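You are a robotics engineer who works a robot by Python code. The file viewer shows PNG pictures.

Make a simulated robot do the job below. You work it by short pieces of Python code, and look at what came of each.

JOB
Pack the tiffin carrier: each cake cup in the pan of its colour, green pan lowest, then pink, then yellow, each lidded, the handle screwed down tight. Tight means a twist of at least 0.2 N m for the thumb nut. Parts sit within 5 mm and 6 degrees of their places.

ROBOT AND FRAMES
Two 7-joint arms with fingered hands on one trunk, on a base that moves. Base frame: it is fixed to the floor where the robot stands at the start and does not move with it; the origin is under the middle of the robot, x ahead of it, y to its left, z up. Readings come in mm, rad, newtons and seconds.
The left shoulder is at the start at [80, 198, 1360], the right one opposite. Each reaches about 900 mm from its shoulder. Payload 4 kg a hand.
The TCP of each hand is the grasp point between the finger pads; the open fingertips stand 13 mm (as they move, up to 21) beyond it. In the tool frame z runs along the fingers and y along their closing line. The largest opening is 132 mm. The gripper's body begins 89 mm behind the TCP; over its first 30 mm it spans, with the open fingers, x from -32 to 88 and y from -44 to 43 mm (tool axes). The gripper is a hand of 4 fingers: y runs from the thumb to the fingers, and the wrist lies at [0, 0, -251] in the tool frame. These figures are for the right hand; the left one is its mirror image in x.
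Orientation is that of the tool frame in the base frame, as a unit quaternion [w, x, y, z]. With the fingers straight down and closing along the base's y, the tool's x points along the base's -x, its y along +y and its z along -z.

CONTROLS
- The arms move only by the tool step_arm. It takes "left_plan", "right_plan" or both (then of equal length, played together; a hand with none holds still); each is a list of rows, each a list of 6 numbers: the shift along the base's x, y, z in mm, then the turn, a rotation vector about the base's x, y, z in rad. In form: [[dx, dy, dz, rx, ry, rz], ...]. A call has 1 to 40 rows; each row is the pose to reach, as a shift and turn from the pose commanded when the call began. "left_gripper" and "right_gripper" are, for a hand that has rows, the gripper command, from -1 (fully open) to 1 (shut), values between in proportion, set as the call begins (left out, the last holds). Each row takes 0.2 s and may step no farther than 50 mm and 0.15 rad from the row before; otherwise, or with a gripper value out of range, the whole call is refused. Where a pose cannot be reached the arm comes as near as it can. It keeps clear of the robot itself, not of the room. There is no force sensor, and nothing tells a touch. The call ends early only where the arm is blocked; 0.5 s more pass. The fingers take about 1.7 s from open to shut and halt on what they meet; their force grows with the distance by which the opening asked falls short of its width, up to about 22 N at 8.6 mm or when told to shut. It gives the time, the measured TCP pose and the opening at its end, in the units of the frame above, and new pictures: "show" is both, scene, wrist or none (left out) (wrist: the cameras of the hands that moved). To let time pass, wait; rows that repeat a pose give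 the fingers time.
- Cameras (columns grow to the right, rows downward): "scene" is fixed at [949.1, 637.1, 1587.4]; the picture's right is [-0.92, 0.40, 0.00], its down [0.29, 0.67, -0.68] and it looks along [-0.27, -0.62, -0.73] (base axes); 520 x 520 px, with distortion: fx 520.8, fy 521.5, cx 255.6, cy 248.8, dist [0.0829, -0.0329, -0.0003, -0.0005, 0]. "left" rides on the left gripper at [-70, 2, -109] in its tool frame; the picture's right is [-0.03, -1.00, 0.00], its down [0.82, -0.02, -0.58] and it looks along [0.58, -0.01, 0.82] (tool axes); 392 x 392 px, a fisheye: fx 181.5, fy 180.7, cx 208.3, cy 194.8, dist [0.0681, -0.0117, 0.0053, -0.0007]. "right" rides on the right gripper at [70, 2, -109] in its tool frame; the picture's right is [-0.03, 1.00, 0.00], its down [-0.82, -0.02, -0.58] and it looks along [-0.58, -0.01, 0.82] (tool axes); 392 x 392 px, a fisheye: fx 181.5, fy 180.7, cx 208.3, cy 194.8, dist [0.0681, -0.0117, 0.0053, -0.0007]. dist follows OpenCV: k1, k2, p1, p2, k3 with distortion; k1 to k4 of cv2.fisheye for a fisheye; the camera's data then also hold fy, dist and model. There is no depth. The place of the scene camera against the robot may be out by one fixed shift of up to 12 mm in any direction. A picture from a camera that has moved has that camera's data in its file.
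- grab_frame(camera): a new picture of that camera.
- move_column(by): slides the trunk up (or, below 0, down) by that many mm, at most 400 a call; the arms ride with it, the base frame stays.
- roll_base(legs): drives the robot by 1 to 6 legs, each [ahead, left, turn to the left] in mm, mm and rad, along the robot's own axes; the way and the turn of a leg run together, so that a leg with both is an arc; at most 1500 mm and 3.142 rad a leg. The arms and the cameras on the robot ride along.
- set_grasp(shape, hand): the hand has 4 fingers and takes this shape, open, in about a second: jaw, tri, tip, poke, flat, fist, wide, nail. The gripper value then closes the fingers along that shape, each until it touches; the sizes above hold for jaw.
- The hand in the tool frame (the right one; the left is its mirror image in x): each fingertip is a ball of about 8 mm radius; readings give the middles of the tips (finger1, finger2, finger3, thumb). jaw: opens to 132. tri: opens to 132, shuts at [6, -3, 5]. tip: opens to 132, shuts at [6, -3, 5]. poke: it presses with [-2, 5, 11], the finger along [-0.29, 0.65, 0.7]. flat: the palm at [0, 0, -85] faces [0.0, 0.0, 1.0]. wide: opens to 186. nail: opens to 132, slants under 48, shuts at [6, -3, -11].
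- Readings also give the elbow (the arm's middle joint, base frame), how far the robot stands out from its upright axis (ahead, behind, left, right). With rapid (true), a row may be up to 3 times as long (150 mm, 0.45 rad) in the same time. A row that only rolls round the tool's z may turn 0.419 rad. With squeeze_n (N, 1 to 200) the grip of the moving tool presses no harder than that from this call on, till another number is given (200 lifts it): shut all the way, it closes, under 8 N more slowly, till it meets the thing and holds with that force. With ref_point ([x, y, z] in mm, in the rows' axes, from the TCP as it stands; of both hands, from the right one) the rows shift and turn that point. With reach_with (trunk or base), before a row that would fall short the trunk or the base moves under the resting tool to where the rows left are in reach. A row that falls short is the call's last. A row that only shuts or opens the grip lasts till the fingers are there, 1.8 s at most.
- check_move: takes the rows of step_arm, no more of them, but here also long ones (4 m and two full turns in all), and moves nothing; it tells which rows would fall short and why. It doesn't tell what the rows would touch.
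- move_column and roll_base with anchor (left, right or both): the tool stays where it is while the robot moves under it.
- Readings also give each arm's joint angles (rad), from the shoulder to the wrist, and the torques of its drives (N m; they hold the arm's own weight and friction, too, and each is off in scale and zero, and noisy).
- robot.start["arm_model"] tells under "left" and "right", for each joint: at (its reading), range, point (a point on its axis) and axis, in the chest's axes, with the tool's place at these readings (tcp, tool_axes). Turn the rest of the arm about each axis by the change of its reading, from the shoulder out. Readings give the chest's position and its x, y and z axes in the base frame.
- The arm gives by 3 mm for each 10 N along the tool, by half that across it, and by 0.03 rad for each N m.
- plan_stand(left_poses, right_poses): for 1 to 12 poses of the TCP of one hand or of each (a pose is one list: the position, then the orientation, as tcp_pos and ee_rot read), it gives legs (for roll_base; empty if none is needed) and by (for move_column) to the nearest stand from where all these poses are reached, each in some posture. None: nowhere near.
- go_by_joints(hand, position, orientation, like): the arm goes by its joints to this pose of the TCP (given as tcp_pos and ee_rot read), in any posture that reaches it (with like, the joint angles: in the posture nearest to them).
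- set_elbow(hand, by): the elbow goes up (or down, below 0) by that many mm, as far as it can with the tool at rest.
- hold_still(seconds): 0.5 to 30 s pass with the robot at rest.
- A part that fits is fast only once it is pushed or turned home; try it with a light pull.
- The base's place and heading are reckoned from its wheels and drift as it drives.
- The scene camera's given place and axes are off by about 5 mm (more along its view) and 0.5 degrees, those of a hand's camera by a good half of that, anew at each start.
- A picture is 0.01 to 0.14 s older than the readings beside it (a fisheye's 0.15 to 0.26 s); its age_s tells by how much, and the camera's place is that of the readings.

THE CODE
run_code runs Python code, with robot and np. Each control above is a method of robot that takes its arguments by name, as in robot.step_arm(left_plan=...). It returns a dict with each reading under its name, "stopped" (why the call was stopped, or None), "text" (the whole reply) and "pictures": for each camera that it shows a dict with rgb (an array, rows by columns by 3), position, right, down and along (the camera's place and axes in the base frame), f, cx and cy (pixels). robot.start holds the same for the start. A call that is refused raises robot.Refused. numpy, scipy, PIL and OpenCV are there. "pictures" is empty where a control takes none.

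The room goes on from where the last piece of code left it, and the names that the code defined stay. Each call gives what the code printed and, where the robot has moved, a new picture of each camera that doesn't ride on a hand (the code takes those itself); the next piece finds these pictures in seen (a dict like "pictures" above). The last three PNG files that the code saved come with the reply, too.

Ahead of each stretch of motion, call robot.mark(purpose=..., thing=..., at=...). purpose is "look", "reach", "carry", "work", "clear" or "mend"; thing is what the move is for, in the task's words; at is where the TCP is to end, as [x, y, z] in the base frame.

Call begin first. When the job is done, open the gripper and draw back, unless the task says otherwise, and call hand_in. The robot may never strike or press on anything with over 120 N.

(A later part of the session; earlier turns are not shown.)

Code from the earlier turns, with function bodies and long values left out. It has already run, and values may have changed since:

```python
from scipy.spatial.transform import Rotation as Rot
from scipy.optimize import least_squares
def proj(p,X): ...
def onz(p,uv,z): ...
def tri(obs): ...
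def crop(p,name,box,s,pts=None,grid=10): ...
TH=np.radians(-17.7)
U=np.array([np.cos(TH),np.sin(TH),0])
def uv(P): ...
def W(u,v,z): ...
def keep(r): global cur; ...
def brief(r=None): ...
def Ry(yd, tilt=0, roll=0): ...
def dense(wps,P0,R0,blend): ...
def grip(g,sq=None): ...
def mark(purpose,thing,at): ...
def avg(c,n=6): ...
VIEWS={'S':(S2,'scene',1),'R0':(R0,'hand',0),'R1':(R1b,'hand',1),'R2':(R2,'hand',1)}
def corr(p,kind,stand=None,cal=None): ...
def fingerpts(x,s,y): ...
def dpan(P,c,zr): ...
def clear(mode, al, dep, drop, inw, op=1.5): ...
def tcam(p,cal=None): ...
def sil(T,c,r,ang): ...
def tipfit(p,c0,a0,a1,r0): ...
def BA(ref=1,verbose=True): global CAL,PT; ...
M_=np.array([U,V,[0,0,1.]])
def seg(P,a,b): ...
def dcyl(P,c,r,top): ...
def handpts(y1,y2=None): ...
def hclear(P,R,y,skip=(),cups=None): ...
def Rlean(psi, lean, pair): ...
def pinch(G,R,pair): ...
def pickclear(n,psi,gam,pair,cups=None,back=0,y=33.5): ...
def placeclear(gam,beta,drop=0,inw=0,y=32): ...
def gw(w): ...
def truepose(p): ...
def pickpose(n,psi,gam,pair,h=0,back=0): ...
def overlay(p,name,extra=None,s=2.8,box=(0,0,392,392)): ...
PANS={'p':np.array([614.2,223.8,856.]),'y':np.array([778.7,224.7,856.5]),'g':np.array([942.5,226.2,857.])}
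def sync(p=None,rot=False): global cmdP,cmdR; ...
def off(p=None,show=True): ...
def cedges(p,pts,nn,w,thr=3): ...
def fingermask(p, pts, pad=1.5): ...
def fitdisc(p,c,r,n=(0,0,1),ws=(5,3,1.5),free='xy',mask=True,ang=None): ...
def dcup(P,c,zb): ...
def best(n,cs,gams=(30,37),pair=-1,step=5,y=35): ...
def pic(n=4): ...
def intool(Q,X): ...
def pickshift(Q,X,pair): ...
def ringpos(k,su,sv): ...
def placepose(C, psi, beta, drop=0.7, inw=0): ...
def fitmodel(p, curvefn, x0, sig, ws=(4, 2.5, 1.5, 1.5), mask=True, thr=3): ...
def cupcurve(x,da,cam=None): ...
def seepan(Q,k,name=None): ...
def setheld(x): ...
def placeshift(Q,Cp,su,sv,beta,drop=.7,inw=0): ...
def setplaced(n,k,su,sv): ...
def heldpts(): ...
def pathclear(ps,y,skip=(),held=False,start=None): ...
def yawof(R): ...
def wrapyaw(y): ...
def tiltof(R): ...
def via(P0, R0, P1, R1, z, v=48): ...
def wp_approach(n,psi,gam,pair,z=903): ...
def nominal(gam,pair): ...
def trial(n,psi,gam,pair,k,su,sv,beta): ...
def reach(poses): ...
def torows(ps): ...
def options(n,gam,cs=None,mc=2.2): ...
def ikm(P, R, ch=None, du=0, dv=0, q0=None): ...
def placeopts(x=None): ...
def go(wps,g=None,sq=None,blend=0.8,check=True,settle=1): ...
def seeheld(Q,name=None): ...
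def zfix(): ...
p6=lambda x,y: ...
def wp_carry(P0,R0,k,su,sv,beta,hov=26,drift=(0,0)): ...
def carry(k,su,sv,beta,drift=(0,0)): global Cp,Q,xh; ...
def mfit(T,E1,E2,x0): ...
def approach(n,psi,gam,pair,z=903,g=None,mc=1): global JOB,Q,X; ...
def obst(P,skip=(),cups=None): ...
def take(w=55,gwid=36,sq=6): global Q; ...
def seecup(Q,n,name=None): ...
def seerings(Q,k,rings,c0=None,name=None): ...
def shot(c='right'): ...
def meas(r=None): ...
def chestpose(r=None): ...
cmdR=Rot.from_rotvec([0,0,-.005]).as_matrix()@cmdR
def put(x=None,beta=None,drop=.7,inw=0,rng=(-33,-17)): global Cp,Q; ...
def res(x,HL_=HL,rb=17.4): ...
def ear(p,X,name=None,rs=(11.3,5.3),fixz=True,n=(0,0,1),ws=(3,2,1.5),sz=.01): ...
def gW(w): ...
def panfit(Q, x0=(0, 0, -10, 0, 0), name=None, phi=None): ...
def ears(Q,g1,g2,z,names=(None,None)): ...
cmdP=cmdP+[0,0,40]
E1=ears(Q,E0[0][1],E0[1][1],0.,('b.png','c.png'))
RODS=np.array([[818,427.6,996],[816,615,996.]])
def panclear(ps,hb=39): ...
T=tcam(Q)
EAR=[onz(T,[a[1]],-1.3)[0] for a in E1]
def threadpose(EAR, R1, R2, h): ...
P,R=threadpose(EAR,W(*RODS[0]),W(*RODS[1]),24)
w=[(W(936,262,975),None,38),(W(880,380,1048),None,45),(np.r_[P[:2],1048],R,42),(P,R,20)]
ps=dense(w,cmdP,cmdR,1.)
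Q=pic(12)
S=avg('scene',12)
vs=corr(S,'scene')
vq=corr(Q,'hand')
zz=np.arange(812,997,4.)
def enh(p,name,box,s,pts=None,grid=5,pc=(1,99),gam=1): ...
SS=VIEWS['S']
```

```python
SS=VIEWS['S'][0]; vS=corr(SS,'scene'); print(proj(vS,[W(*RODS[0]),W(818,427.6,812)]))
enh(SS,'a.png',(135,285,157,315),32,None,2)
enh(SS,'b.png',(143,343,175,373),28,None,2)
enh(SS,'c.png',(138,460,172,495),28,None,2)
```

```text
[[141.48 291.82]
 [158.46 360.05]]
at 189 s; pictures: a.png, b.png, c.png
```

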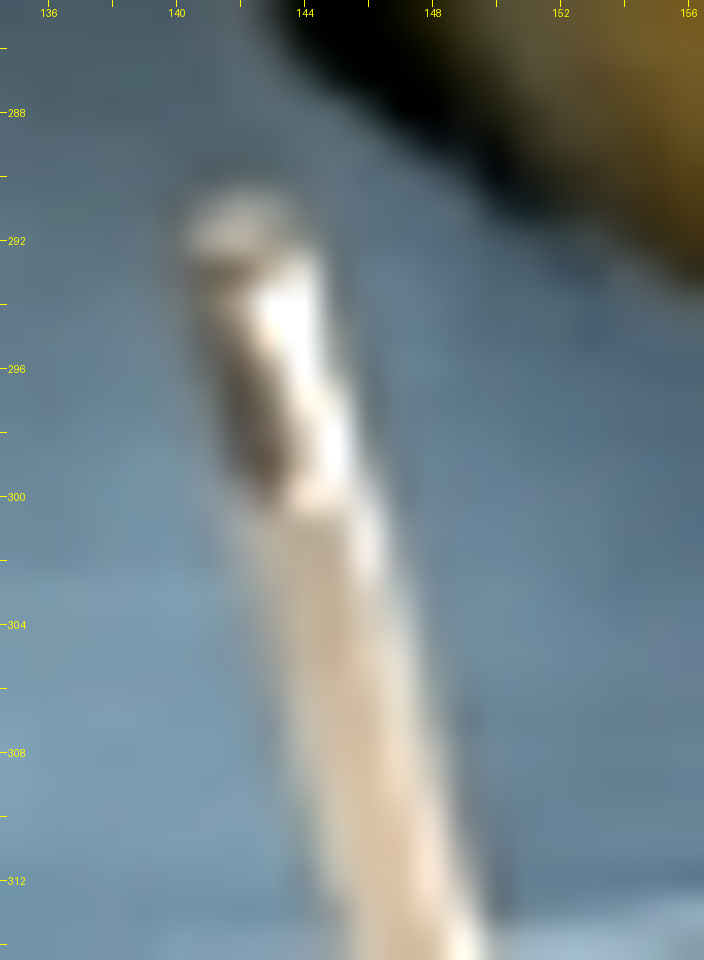

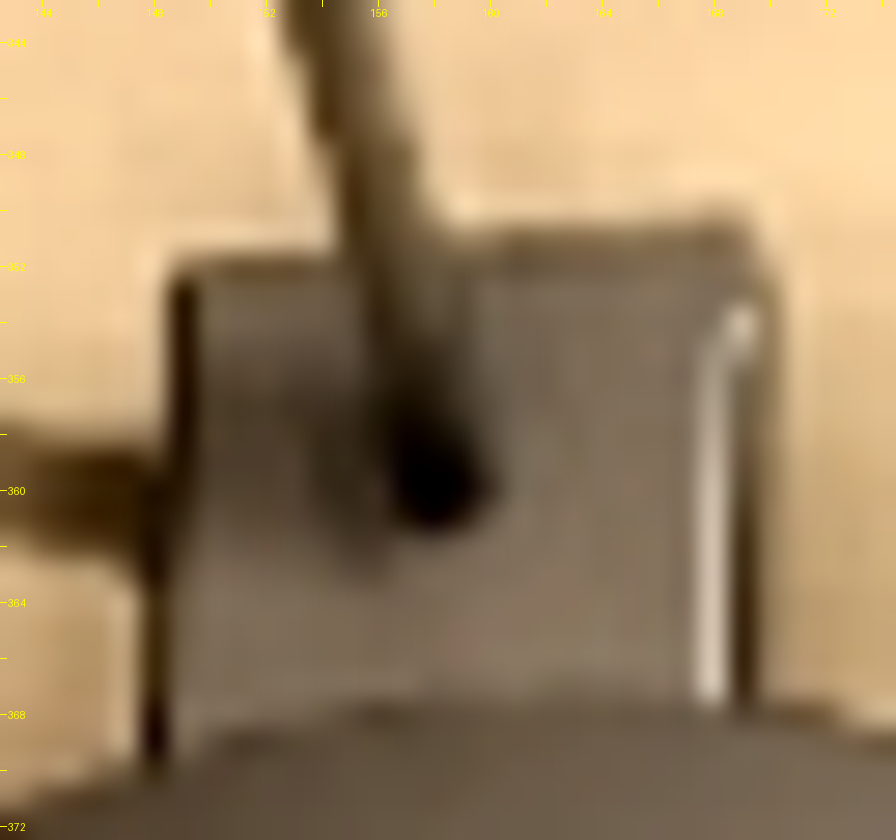

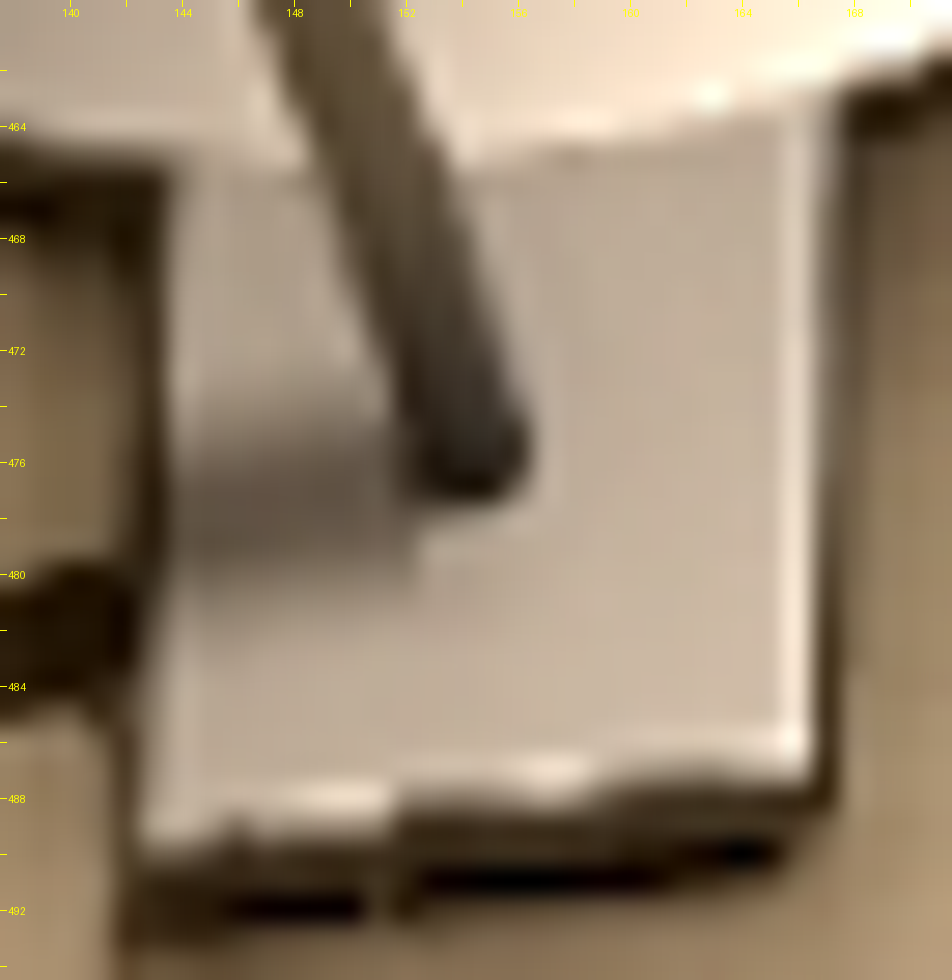

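```python
def vert(p,X,g):
    o=least_squares(lambda z:proj(p,[X[0],X[1],z[0]])[0]-g,[990.]); return o.x[0].round(1),o.fun.round(2)
for zb in (809,812):
    for b,t,tr in (((158.0,360.0),(142.0,291.6),(143.5,298.9)),((154.3,475.5),(134.1,417.0),(135.9,423.4))):
        X=onz(vS,[b],zb)[0]; print(zb,uv(X)[0].round(1),vert(vS,X,t),vert(vS,X,tr))
Xt,r=tri([(vS,(143.5,298.9)),(vq,(297.3,90.0))]); print('transition 1',uv(Xt)[0].round(1),r)
E1=ears(Q,E1[0][1],E1[1][1],-1.3); print(E1)
x,k,e=ear(vs,onz(vs,[(129.5,408.5)],1019.6)[0],'a.png',rs=(11,4.8),ws=(2,1.5)); g2=proj(vs,x[:3])[0]; print(x[3:],k,e,g2)
X2,r=tri([(vs,g2),(vq,E1[1][1])]); print('ear 2 tri',uv(X2)[0].round(1),r)
Pt,Rt=truepose(Q); EW=[Pt+Rt@a[0] for a in E1]; print('ears by hand',uv(np.array(EW)).round(1)); print('ear 2 by scene at that z',uv(onz(vs,[g2],EW[1][2])).round(1))
for z in (994,996,998): print(z,uv(onz(vS,[(142.0,291.6),(134.1,417.0)],z)).round(1).tolist())
for z in (974,977,980): print(z,'hand',uv(onz(vq,[(297.3,90.0)],z)).round(1).tolist(),'scene',uv(onz(vS,[(143.5,298.9),(135.9,423.4)],z)).round(1).tolist())
```

```text
809 [819.2 425.6 809. ] (np.float64(993.5), array([-1.04,  0.26])) (np.float64(976.6), array([-0.72,  0.18]))
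809 [817.4 612.8 809. ] (np.float64(992.5), array([-0.68,  0.25])) (np.float64(975.9), array([-0.23,  0.08]))
812 [818.8 427.4 812. ] (np.float64(995.8), array([-1.04,  0.26])) (np.float64(979.0), array([-0.72,  0.18]))
812 [817. 614. 812.] (np.float64(994.8), array([-0.68,  0.25])) (np.float64(978.3), array([-0.23,  0.08]))
transition 1 [817.4 428.6 980.8] [array([ 0., -0.]), array([-0., -0.])]
[(array([67.54, 64.99, -1.3 ]), array([322.76,  93.65]), 64, 0.16), (array([-66.82, -66.04,  -1.3 ]), array([145.46, 249.94]), 61, 0.16)]
[10.73  4.67] 59 0.16 [129.64 408.64]
ear 2 tri [ 817.1  615.7 1020.1] [array([-0.1,  0. ]), array([0.1, 0. ])]
ears by hand [[ 819.4  429.1 1019.9]
 [ 816.8  616.8 1019.3]]
ear 2 by scene at that z [[ 817.2  615.3 1019.3]]
994 [[817.7, 425.7, 994.0], [816.4, 613.4, 994.0]]
996 [[817.3, 427.3, 996.0], [816.0, 614.4, 996.0]]
998 [[816.9, 428.9, 998.0], [815.6, 615.3, 998.0]]
974 hand [[815.0, 426.4, 974.0]] scene [[818.7, 423.3, 974.0], [817.5, 611.9, 974.0]]
977 hand [[816.0, 427.4, 977.0]] scene [[818.1, 425.6, 977.0], [817.0, 613.3, 977.0]]
980 hand [[817.1, 428.3, 980.0]] scene [[817.6, 428.0, 980.0], [816.4, 614.7, 980.0]]
at 189 s; pictures: a.png
```

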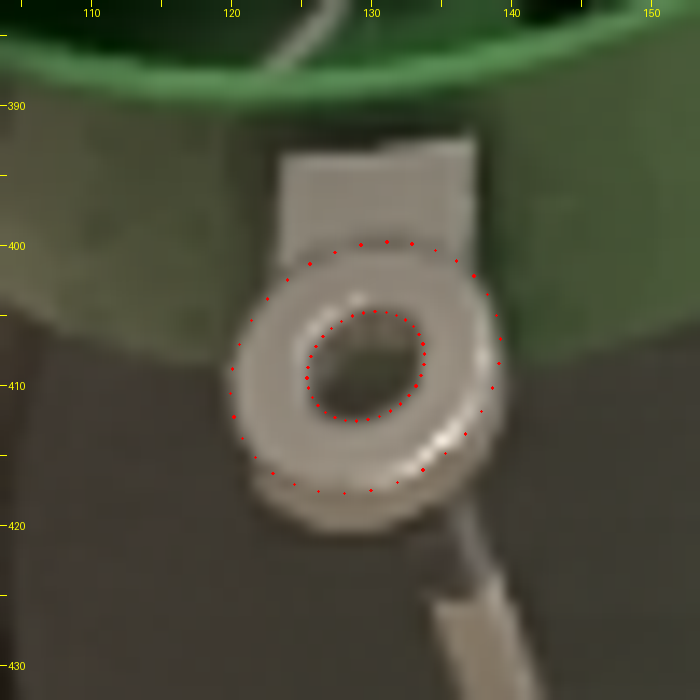

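```python
RODS=np.array([[817.2,428.4,997.3],[815.8,615.0,997.3]])
def rotz(a): return Rot.from_euler('z',a).as_matrix()
def earstate(g1,g2,zt=-1.3,show=True):
    global Q,S
    Q=pic(8); ps=[shot('scene') for i in range(6)]; S=ps[0]; S['rgb']=np.round(np.mean([q['rgb'] for q in ps],0)).astype(np.uint8)
    vs=corr(S,'scene'); vq=corr(Q,'hand'); E=ears(Q,g1,g2,zt); Pt,Rt=truepose(Q); EW=[Pt+Rt@a[0] for a in E]
    x,k,e=ear(vs,EW[1],None,rs=(10.8,4.7),ws=(3,2,1.5)); s2=proj(vs,x[:3])[0]; X2,r=tri([(vs,s2),(vq,E[1][1])])
    print(' ears px',[a[1].round(1) for a in E],[a[3] for a in E],'sep',np.linalg.norm(E[0][0]-E[1][0]).round(1)); print(' by hand',uv(np.array(EW)).round(1).tolist(),'ear2 tri',uv(X2)[0].round(1),np.round(r,1).tolist(),k,e)
    if show:
        m=E[0][1].astype(int); enh(Q,'a.png',(m[0]-45,m[1]-22,m[0]+22,m[1]+22),15,proj(vq,[W(*RODS[0]),W(*RODS[0])-[0,0,16.5]]),5,(2,99),.8)
        m=s2.astype(int); enh(S,'b.png',(m[0]-18,m[1]-18,m[0]+22,m[1]+26),18,proj(vs,[W(*RODS[1])]),5)
    return E,EW,X2
P=cmdP+W(-1.75,-.65,-12); R=rotz(-.0048)@cmdR
go([(P,R,7)],blend=.3); E1,EW,X2=earstate(E1[0][1],E1[1][1]); off(Q)
```

```text
ears px [array([322.7,  93.6]), array([145.6, 250. ])] [0.18, 0.18] sep 187.6
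 by hand [[816.7, 428.3, 1007.7], [815.7, 615.9, 1007.4]] ear2 tri [ 816.5  614.4 1008.5] [[0.2, -0.1], [-0.2, -0.1]] 58 0.14
  true-cmd uvz [ 1.1  1.7 -0.5] mrad [-1.  3. -0.] reading-cmd [ 1.4  0.8 -0.1]
at 190 s; pictures: scene, a.png, b.png
```

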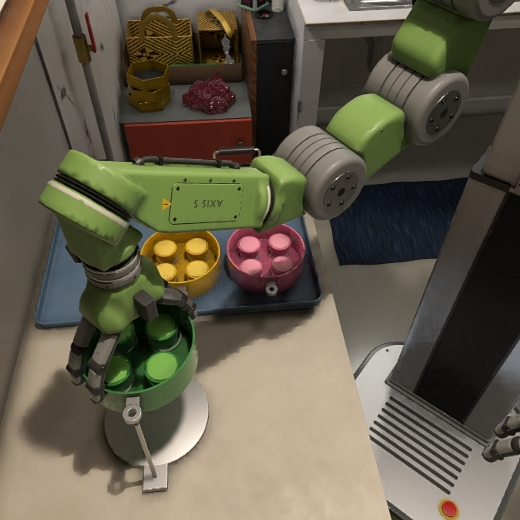

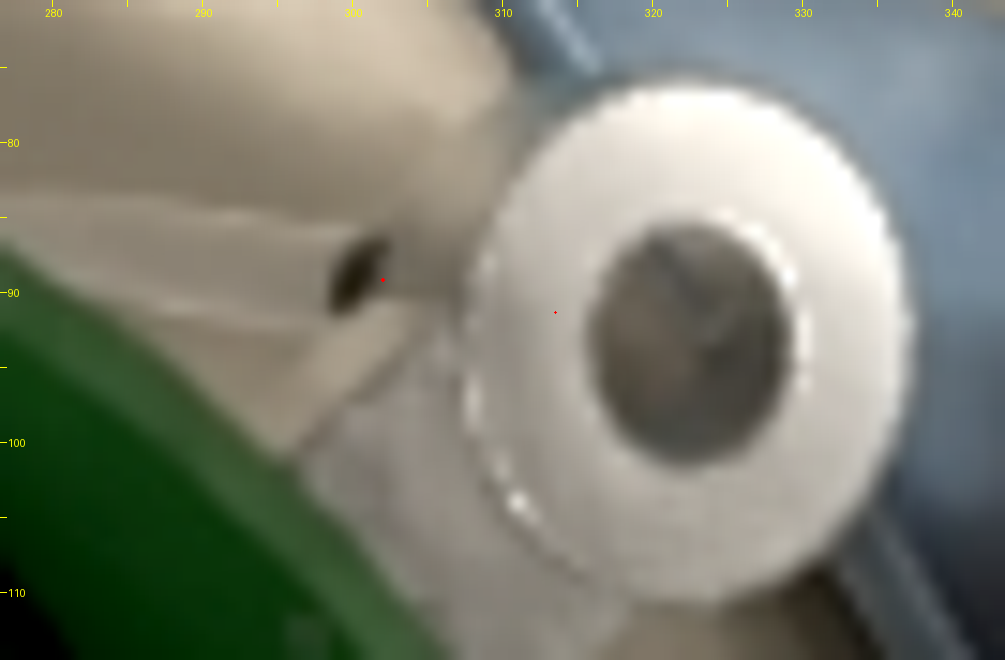

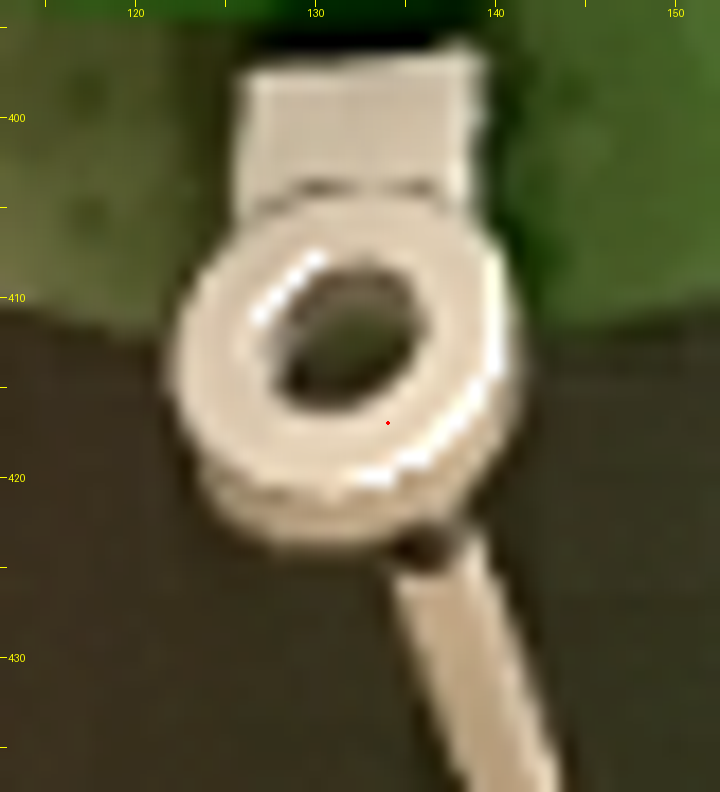

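```python
go([(cmdP+W(-.1,.35,-13),rotz(.003)@cmdR,5)],blend=.3); E1,EW,X2=earstate(E1[0][1],E1[1][1]); off(Q); print(cur['right_fingertips'])
```

```text
ears px [array([323.3,  93.5]), array([145.6, 249.5])] [0.16, 0.12] sep 187.2
 by hand [[815.6, 427.5, 995.1], [814.6, 614.7, 994.4]] ear2 tri [815.  614.  994.9] [[0.1, -0.0], [-0.1, -0.0]] 56 0.13
  true-cmd uvz [-0.   0.9 -0.3] mrad [-3.  4. -1.] reading-cmd [ 0.1  0.1 -0.9]
[[18.2, 78.7, 1.9], [-17.8, 77.5, 2.0], [-18.3, -77.2, 2.4], [19.3, -76.8, 1.8]]
at 191 s; pictures: scene, a.png, b.png
```

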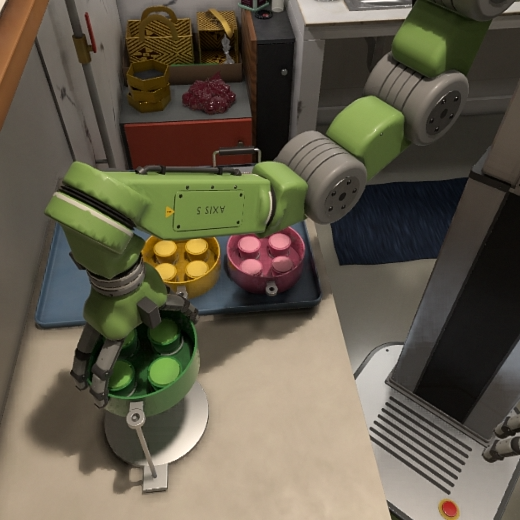

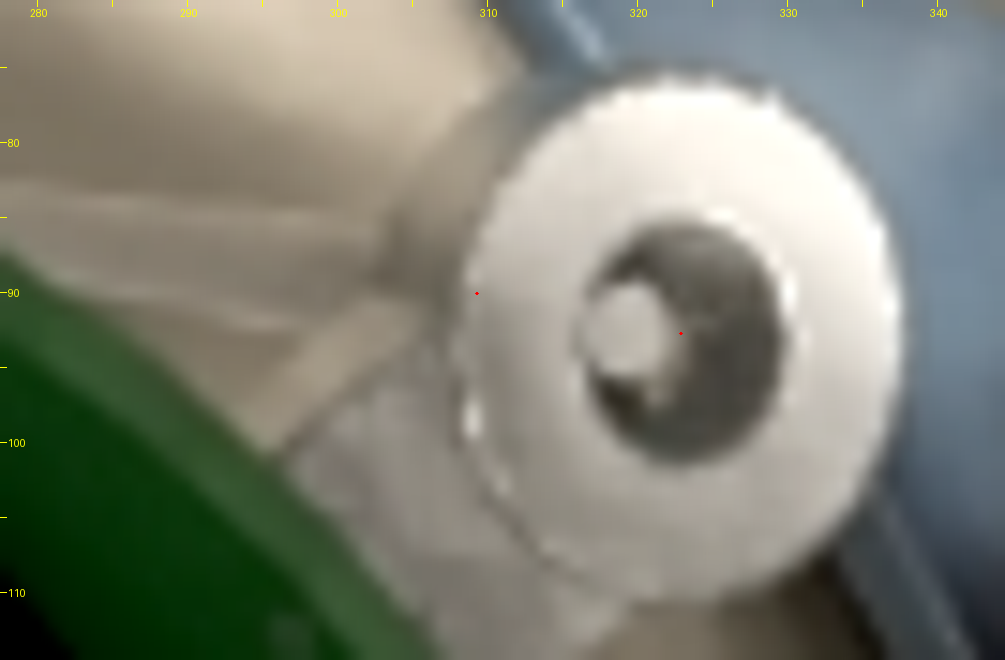

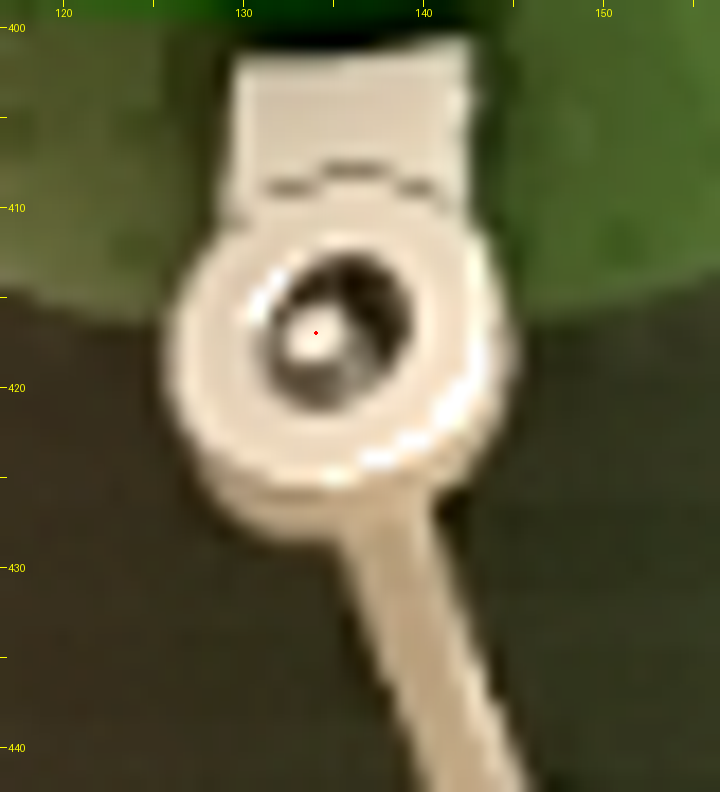

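```python
print(uv(tri([(vS,(142.0,291.6)),(corr(Q,'hand'),(319.2,92.4))])[0]).round(1))
P=cmdP+W(.9,.5,-141); go([(cmdP+W(.7,.4,-12),None,12),(P+[0,0,9],None,30),(P,None,7)],blend=.6); brief()
E1,EW,X2=earstate(E1[0][1],E1[1][1],show=False); off(Q); print(cur['right_fingertips'])
crop(Q,'a.png',(0,0,392,392),2.6,None,20); crop(S,'b.png',(80,320,230,510),5.5,None,10)
```

```text
[[817.6 428.8 996.2]]
t 192.7 stop None uvz [817.6 522.5 856.9] yaw 134.7 zax [-0.  0. -1.] w 135.7 chest 1373.7 q [ 0.28  0.3   0.33  1.08  2.42  2.12 -0.98]
 ears px [array([322.6,  93.2]), array([145.9, 250.3])] [0.56, 0.38] sep 187.9
 by hand [[816.4, 427.9, 857.1], [814.2, 615.7, 857.8]] ear2 tri [815.4 614.  859.1] [[0.4, -0.2], [-0.6, -0.2]] 59 0.13
  true-cmd uvz [-0.6  0.5  3.4] mrad [ 4. -1. -1.] reading-cmd [ 0.3 -1.6  4.2]
[[17.9, 79.5, 0.6], [-17.6, 78.6, 1.3], [-17.7, -75.5, 2.8], [19.0, -76.7, 3.1]]
at 193 s; pictures: scene, a.png, b.png
```

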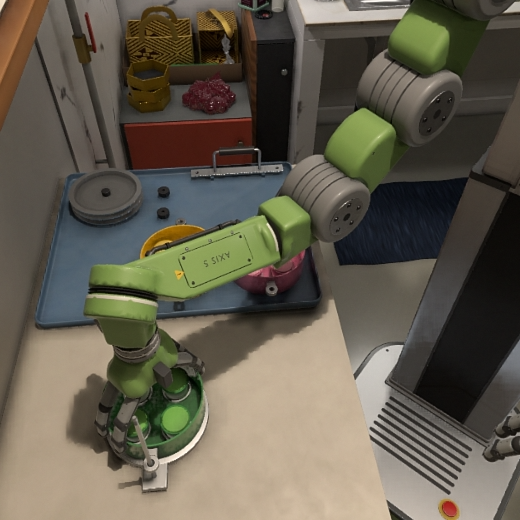

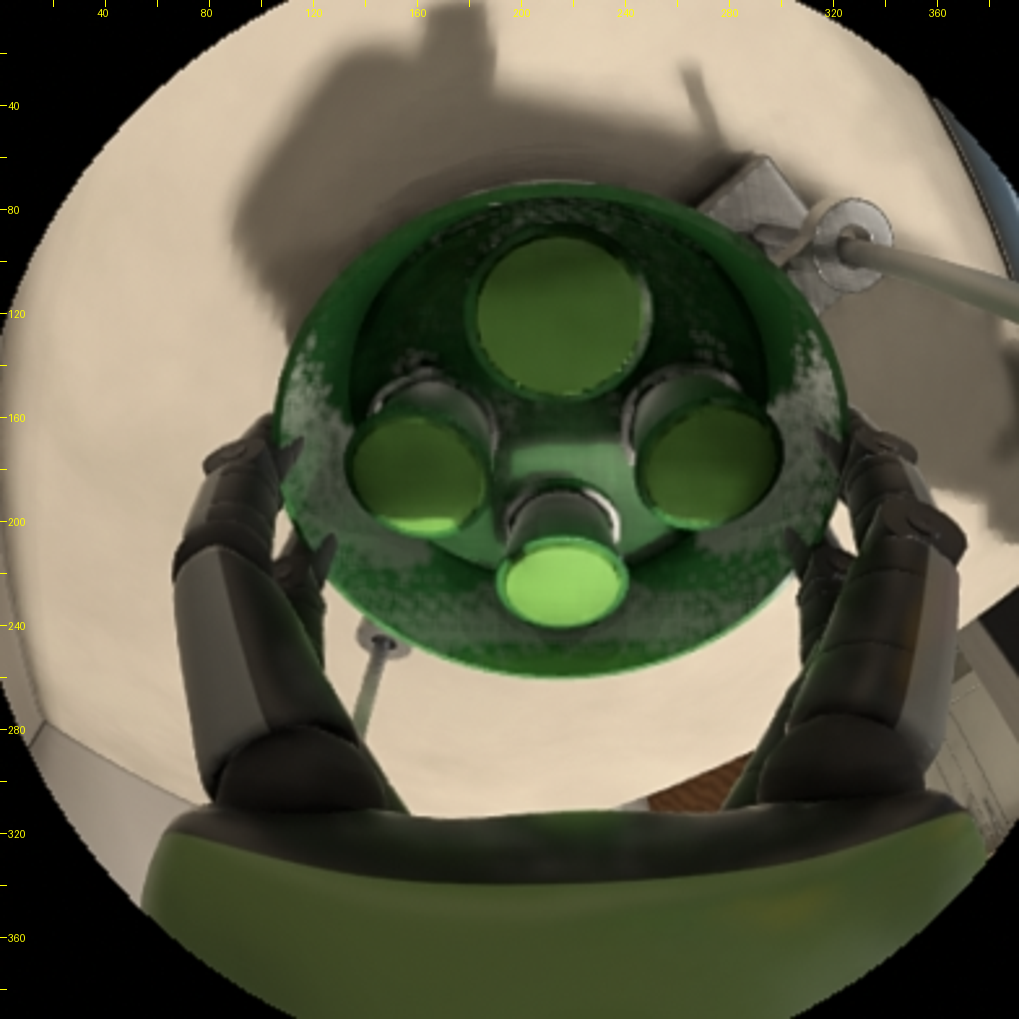

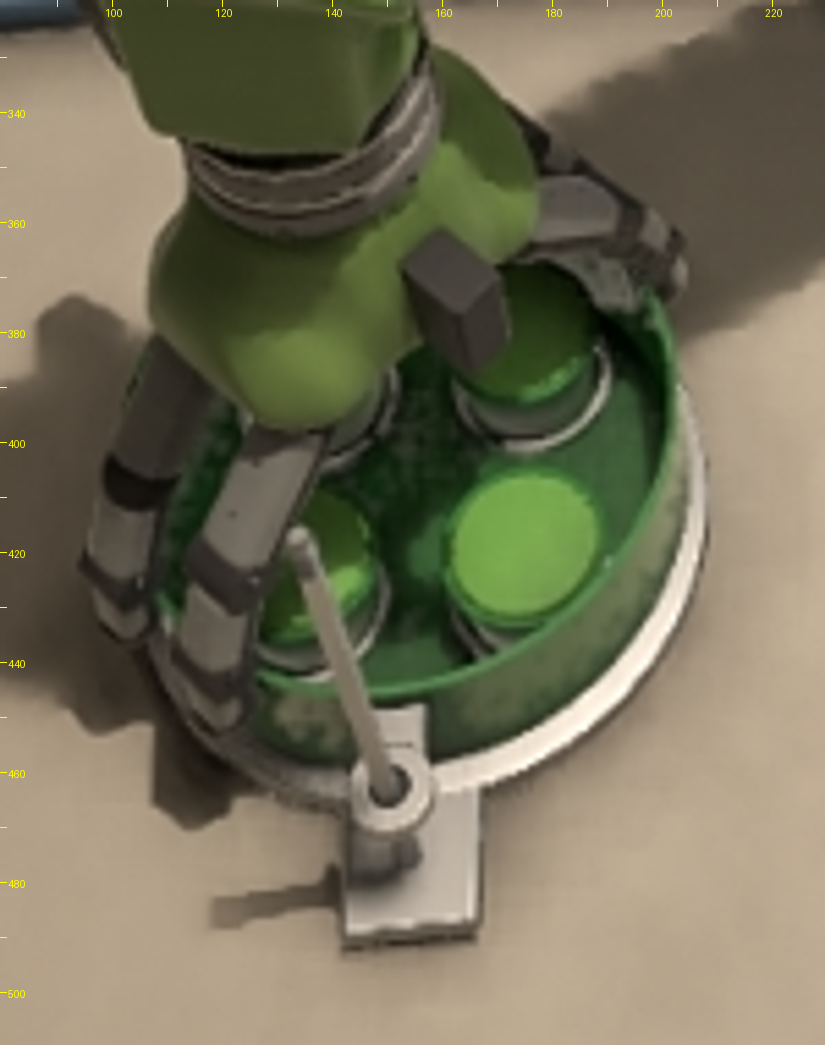

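```python
x,k,e,cv=fitdisc(vS,W(816.8,521.2,814),80,free='xyr',mask=False); print('disc',uv(x[:3])[0].round(1),x[3],k,e)
x,k,e,cv=fitdisc(vS,W(816.8,521.2,818),80,free='xyr',mask=False); print('disc',uv(x[:3])[0].round(1),x[3],k,e)
mark('clear','green pan',W(816,521,1020)); cmdP=cmdP+[0,0,3]; grip(gW(166),200); print(cur['right_fingertips']); brief()
Q=pic(); off(Q); PANS['g']=np.array([816.5,521.3,866.5]); Cp=seepan(Q,'g')
S=avg('scene'); enh(S,'a.png',(60,160,155,235),11,None,5)
for ch in (1373,1340,1320,1300): print(ch,[ikm(W(939.3,16.2,z),Ry(135),ch) for z in (890,842,829,816)])
```

```text
disc [816.9 521.7 814. ] 78.9901775559649 86 0.18
disc [816.3 523.7 818. ] 78.58226667563855 85 0.17
[[18.3, 90.4, -6.1], [-17.8, 91.5, -6.5], [-18.2, -90.9, -6.0], [19.2, -91.4, -6.8]]
t 194.5 stop None uvz [817.  524.  854.4] yaw 134.5 zax [-0. -0. -1.] w 166.7 chest 1373.7 q [ 0.28  0.31  0.33  1.07  2.41  2.12 -0.97]
  true-cmd uvz [-0.9  0.4 -1.4] mrad [-2.  3. -2.] reading-cmd [-0.3 -0.2 -1.3]
  pan g [815.  519.2 867. ] map [816.5 521.3 866.5] 95 0.15
scene frame noise 1.0948724293408867 [[949.1, 637.2, 1587.4], [949.1, 637.2, 1587.4]]
1373 ['0.23 j5', 'X12 j5', 'X17 j5', 'X22 j5']
1340 ['0.33 j5', 'X2 j5', 'X6 j5', 'X10 j5']
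1320 ['0.39 j5', '0.25 j5', '0.19 j5', 'X4 j5']
1300 ['0.44 j5', '0.31 j5', '0.27 j5', '0.23 j5']
at 195 s; pictures: scene, a.png
```

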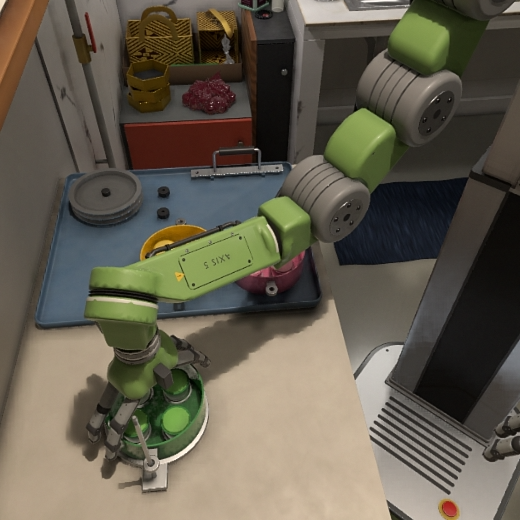

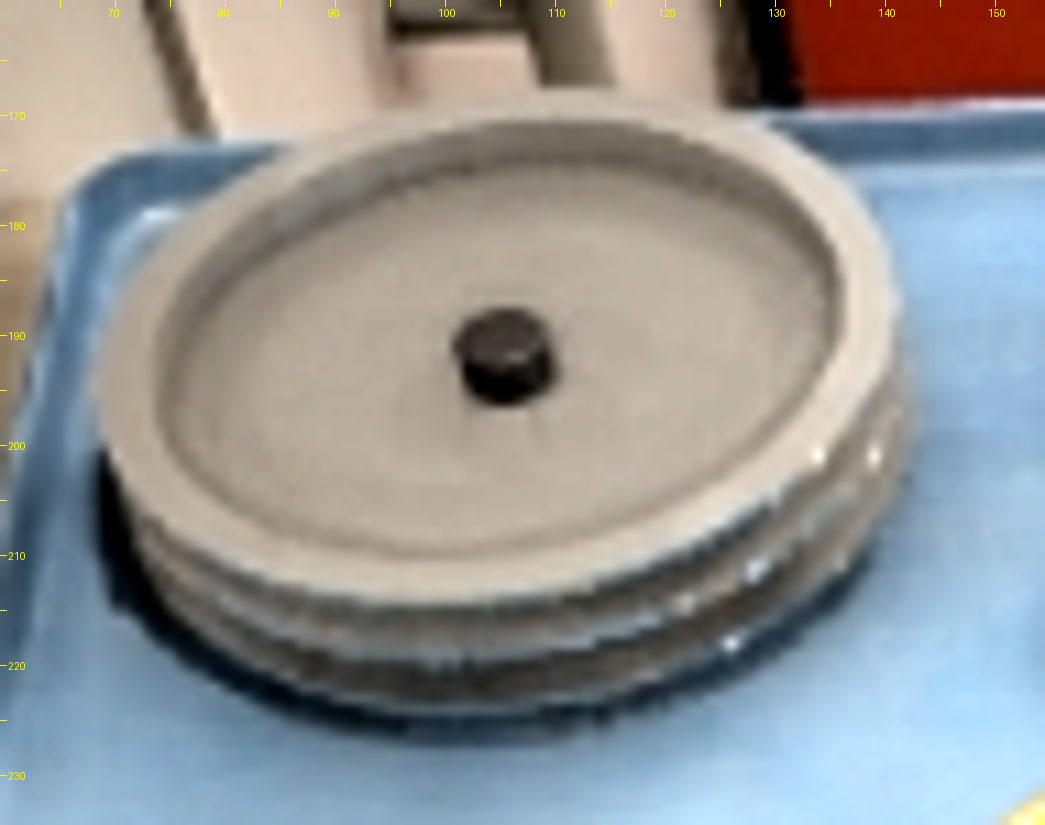

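```python
PANS['g']=np.array([816.,520.8,866.5])
for n,su,sv in (('g1',1,1),('g2',-1,1),('g3',-1,-1),('g4',1,-1)): setplaced(n,'g',su,sv)
w=[(np.r_[cmdP[:2],1022],None,40),(W(875,400,1018),Ry(135),48),(W(939.3,16.2,935),None,48)]
ps=dense(w,cmdP,cmdR,.9); print(len(ps),pathclear(ps,74,('pang',)))
mark('reach','lid',W(939.3,16.2,838)); go(w,g=gW(180),blend=.9,settle=0); brief()
by=1318-cur['chest position'][2]; print(by); by=max(by,-56); keep(robot.move_column(by=float(by))); cmdP=cmdP+[0,0,by]; brief(); print(cur['right_fingertips'])
Q=pic(8); off(Q); crop(Q,'a.png',(0,0,392,392),2.8,None,20)
```

```text
17 [(10.2, 'g1', 0), (18.6, 'g1', 0), (21.7, 'rods', 5)]
t 198.5 stop None uvz [940.2  20.2 932.1] yaw 135.2 zax [-0.  0. -1.] w 179.7 chest 1373.8 q [ 1.26  0.86  0.22  0.51  2.52  1.93 -1.85]
-55.799999999999955
t 200.0 stop None uvz [940.6  18.8 875.5] yaw 135.2 zax [-0.  0. -1.] w 179.7 chest 1322.5 q [ 1.26  0.87  0.24  0.46  2.54  1.89 -1.83]
[[17.9, 98.8, -9.7], [-18.1, 98.9, -9.1], [-17.6, -99.2, -10.1], [19.2, -97.9, -12.4]]
  true-cmd uvz [-0.5  0.7 -2.7] mrad [ 2. -0.  1.] reading-cmd [-0.6 -0.4 -3.7]
at 200 s; pictures: scene, a.png
```

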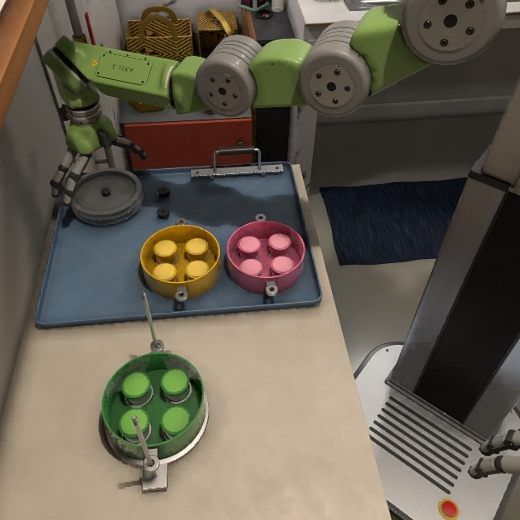

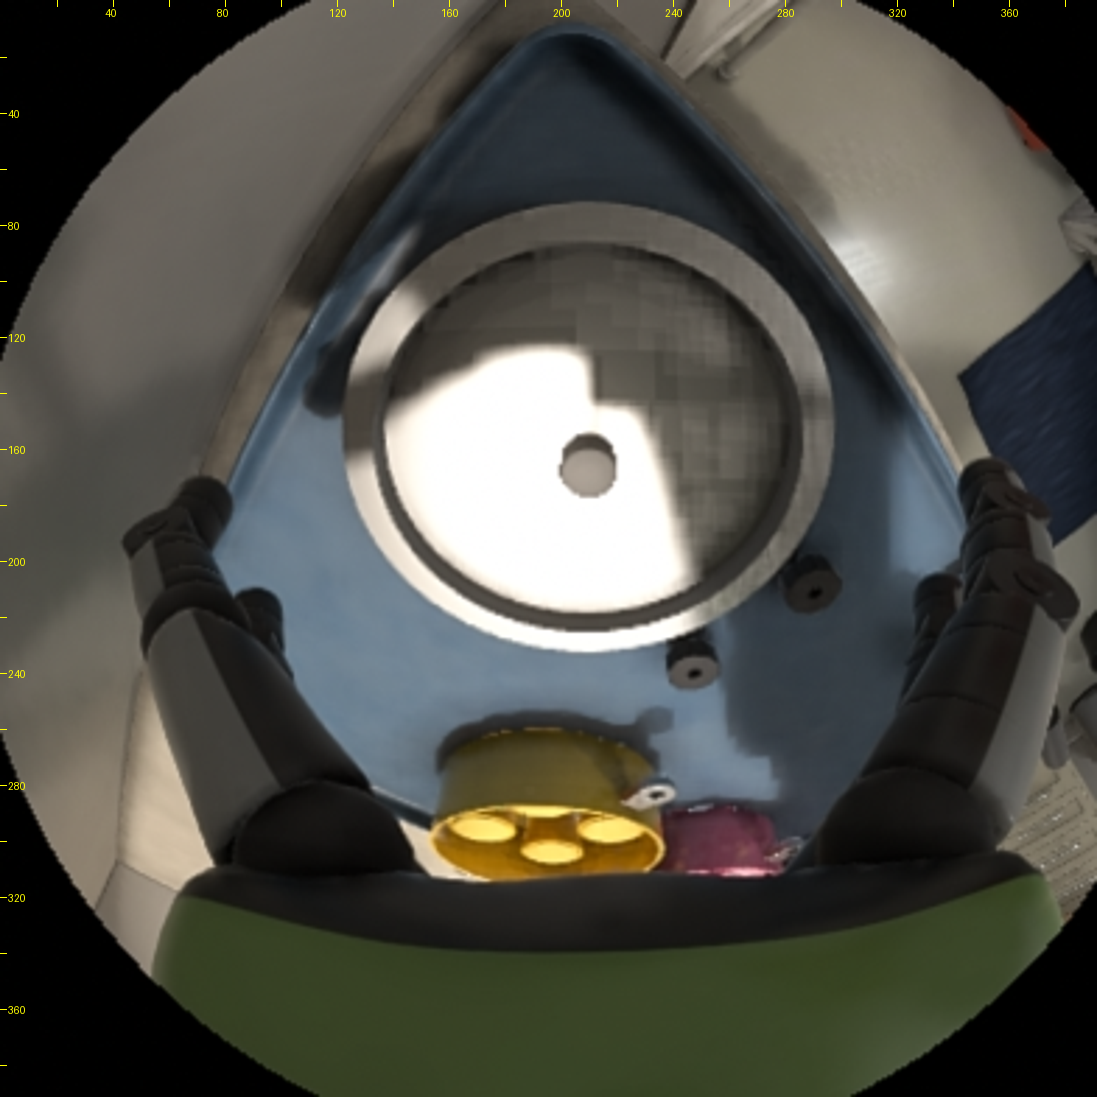

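```python
vq=corr(Q,'hand'); S=avg('scene'); vs=corr(S,'scene')
for z in (842,846):
    for r in (78,67.5):
        x,k,e,cv=fitdisc(vq,W(939.3,16.2,z),r,free='xyr',mask=False,ws=(4,2.5,1.5)); print(z,uv(x[:3])[0].round(1),x[3].round(1),k,e)
enh(Q,'a.png',(190,145,230,185),22,None,2,(0,100),.7); enh(Q,'b.png',(180,205,240,240),16,None,2,(0,100),.7)
Xk,r=tri([(vq,(209.5,167.3)),(vs,(105.3,190.2))]); print('knob top',uv(Xk)[0].round(1),r)
enh(S,'c.png',(60,160,155,235),11,None,5)
```

```text
scene frame noise 1.0960542314127404 [[949.1, 637.2, 1587.4], [949.1, 637.2, 1587.4]]
842 [939.3  20.  842. ] 78.5 90 0.11
842 [939.4  19.8 842. ] 67.6 88 0.11
846 [940.7  18.5 846. ] 76.2 90 0.11
846 [940.9  18.3 846. ] 65.7 88 0.11
knob top [940.   17.7 843. ] [array([1.4, 0.6]), array([-0.6,  0.3])]
at 200 s; pictures: a.png, b.png, c.png
```

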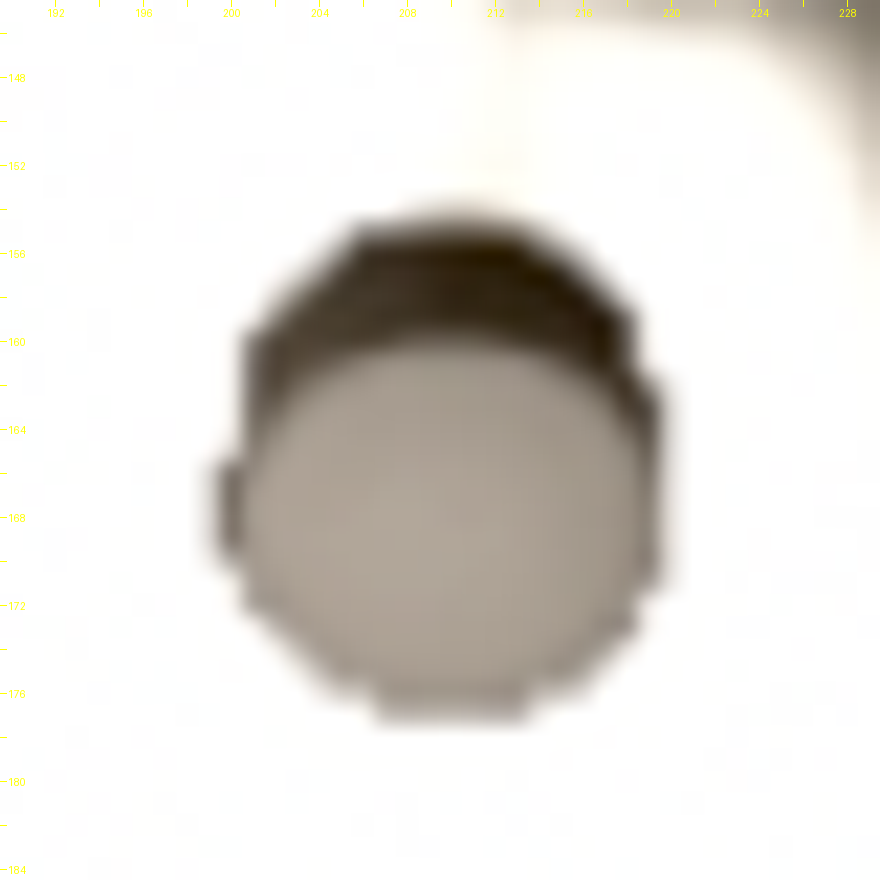

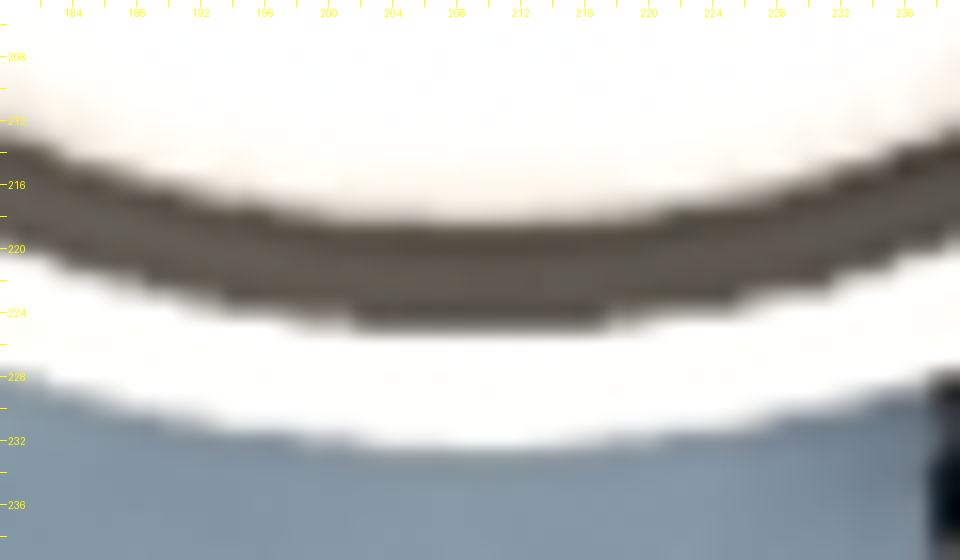

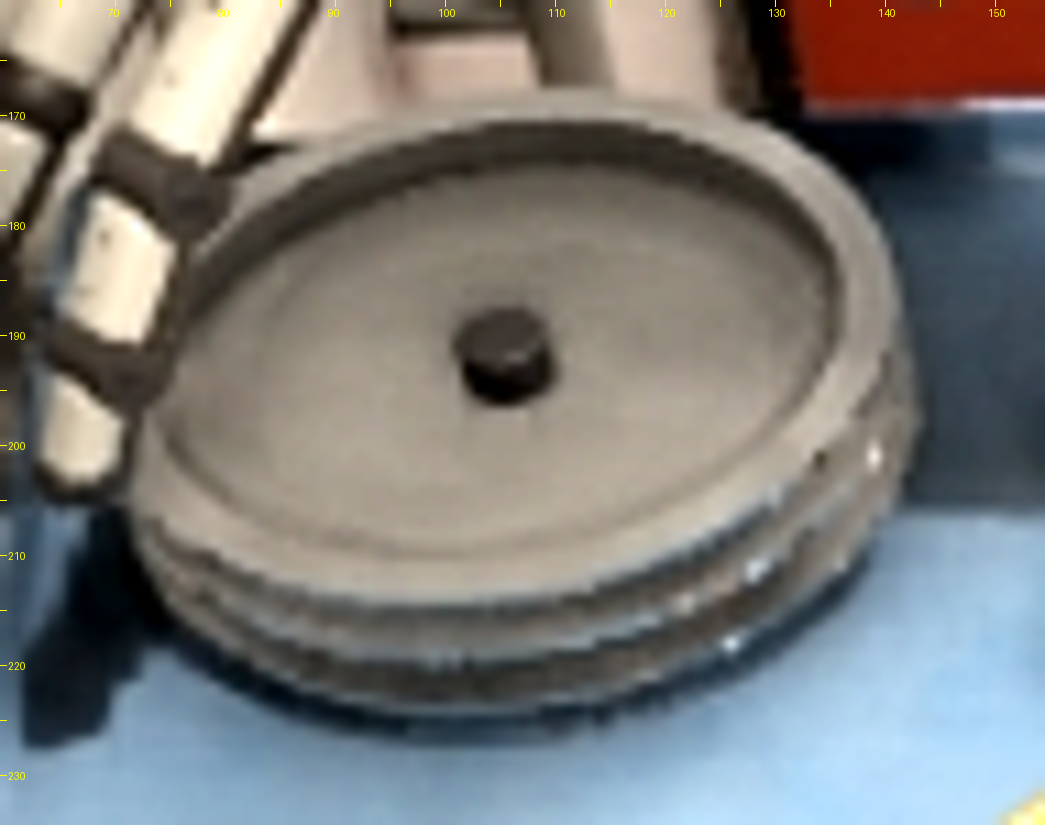

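```python
for V in (vS,vs):
    x,k,e,cv=fitdisc(V,W(939.3,17,843),77.5,free='xyr',mask=False,ws=(2,1.5,1.2),ang=np.radians(np.linspace(0,360,120))); print(uv(x[:3])[0].round(1),x[3].round(2),k,e)
    x2,k,e,cv2_=fitdisc(V,W(939.3,17,843),67,free='xyr',mask=False,ws=(2,1.5,1.2)); print(uv(x2[:3])[0].round(1),x2[3].round(2),k,e)
enh(S,'c.png',(60,160,155,235),11,np.r_[cv,cv2_],5)
```

```text
Traceback (most recent call last):
  File "code140", line 3, in <module>
    x,k,e,cv=fitdisc(V,W(939.3,17,843),77.5,free='xyr',mask=False,ws=(2,1.5,1.2),ang=np.radians(np.linspace(0,360,120))); print(uv(x[:3])[0].round(1),x[3].round(2),k,e)
                       ~^^^^^^^^^^^^^^
  File "code7", line 4, in W
    def W(u,v,z): return u*U+v*V+np.array([0,0,z])
                             ~^~
TypeError: unsupported operand type(s) for *: 'int' and 'dict'
at 200 s; pictures: none, as the robot has not moved
```

```python
V=np.array([-np.sin(TH),np.cos(TH),0.]); print(U,V,M_,uv(W(100,200,300)))
for v_ in (vS,vs):
    x,k,e,cv=fitdisc(v_,W(939.3,17,843),77.5,free='xyr',mask=False,ws=(2,1.5,1.2),ang=np.radians(np.linspace(0,360,120))); print(uv(x[:3])[0].round(1),x[3].round(2),k,e)
    x2,k,e,cv2_=fitdisc(v_,W(939.3,17,843),67,free='xyr',mask=False,ws=(2,1.5,1.2)); print(uv(x2[:3])[0].round(1),x2[3].round(2),k,e)
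enh(S,'c.png',(60,160,155,235),11,np.r_[cv,cv2_],5)
```

```text
[ 0.95 -0.3   0.  ] [0.3  0.95 0.  ] [[ 0.95 -0.3   0.  ]
 [ 0.3   0.95  0.  ]
 [ 0.    0.    1.  ]] [[100. 200. 300.]]
[939.9  15.7 843. ] 76.29 102 0.15
[939.7  15.6 843. ] 65.68 90 0.1
[939.8  15.8 843. ] 76.29 95 0.21
[939.9  15.6 843. ] 65.85 83 0.1
at 200 s; pictures: c.png
```

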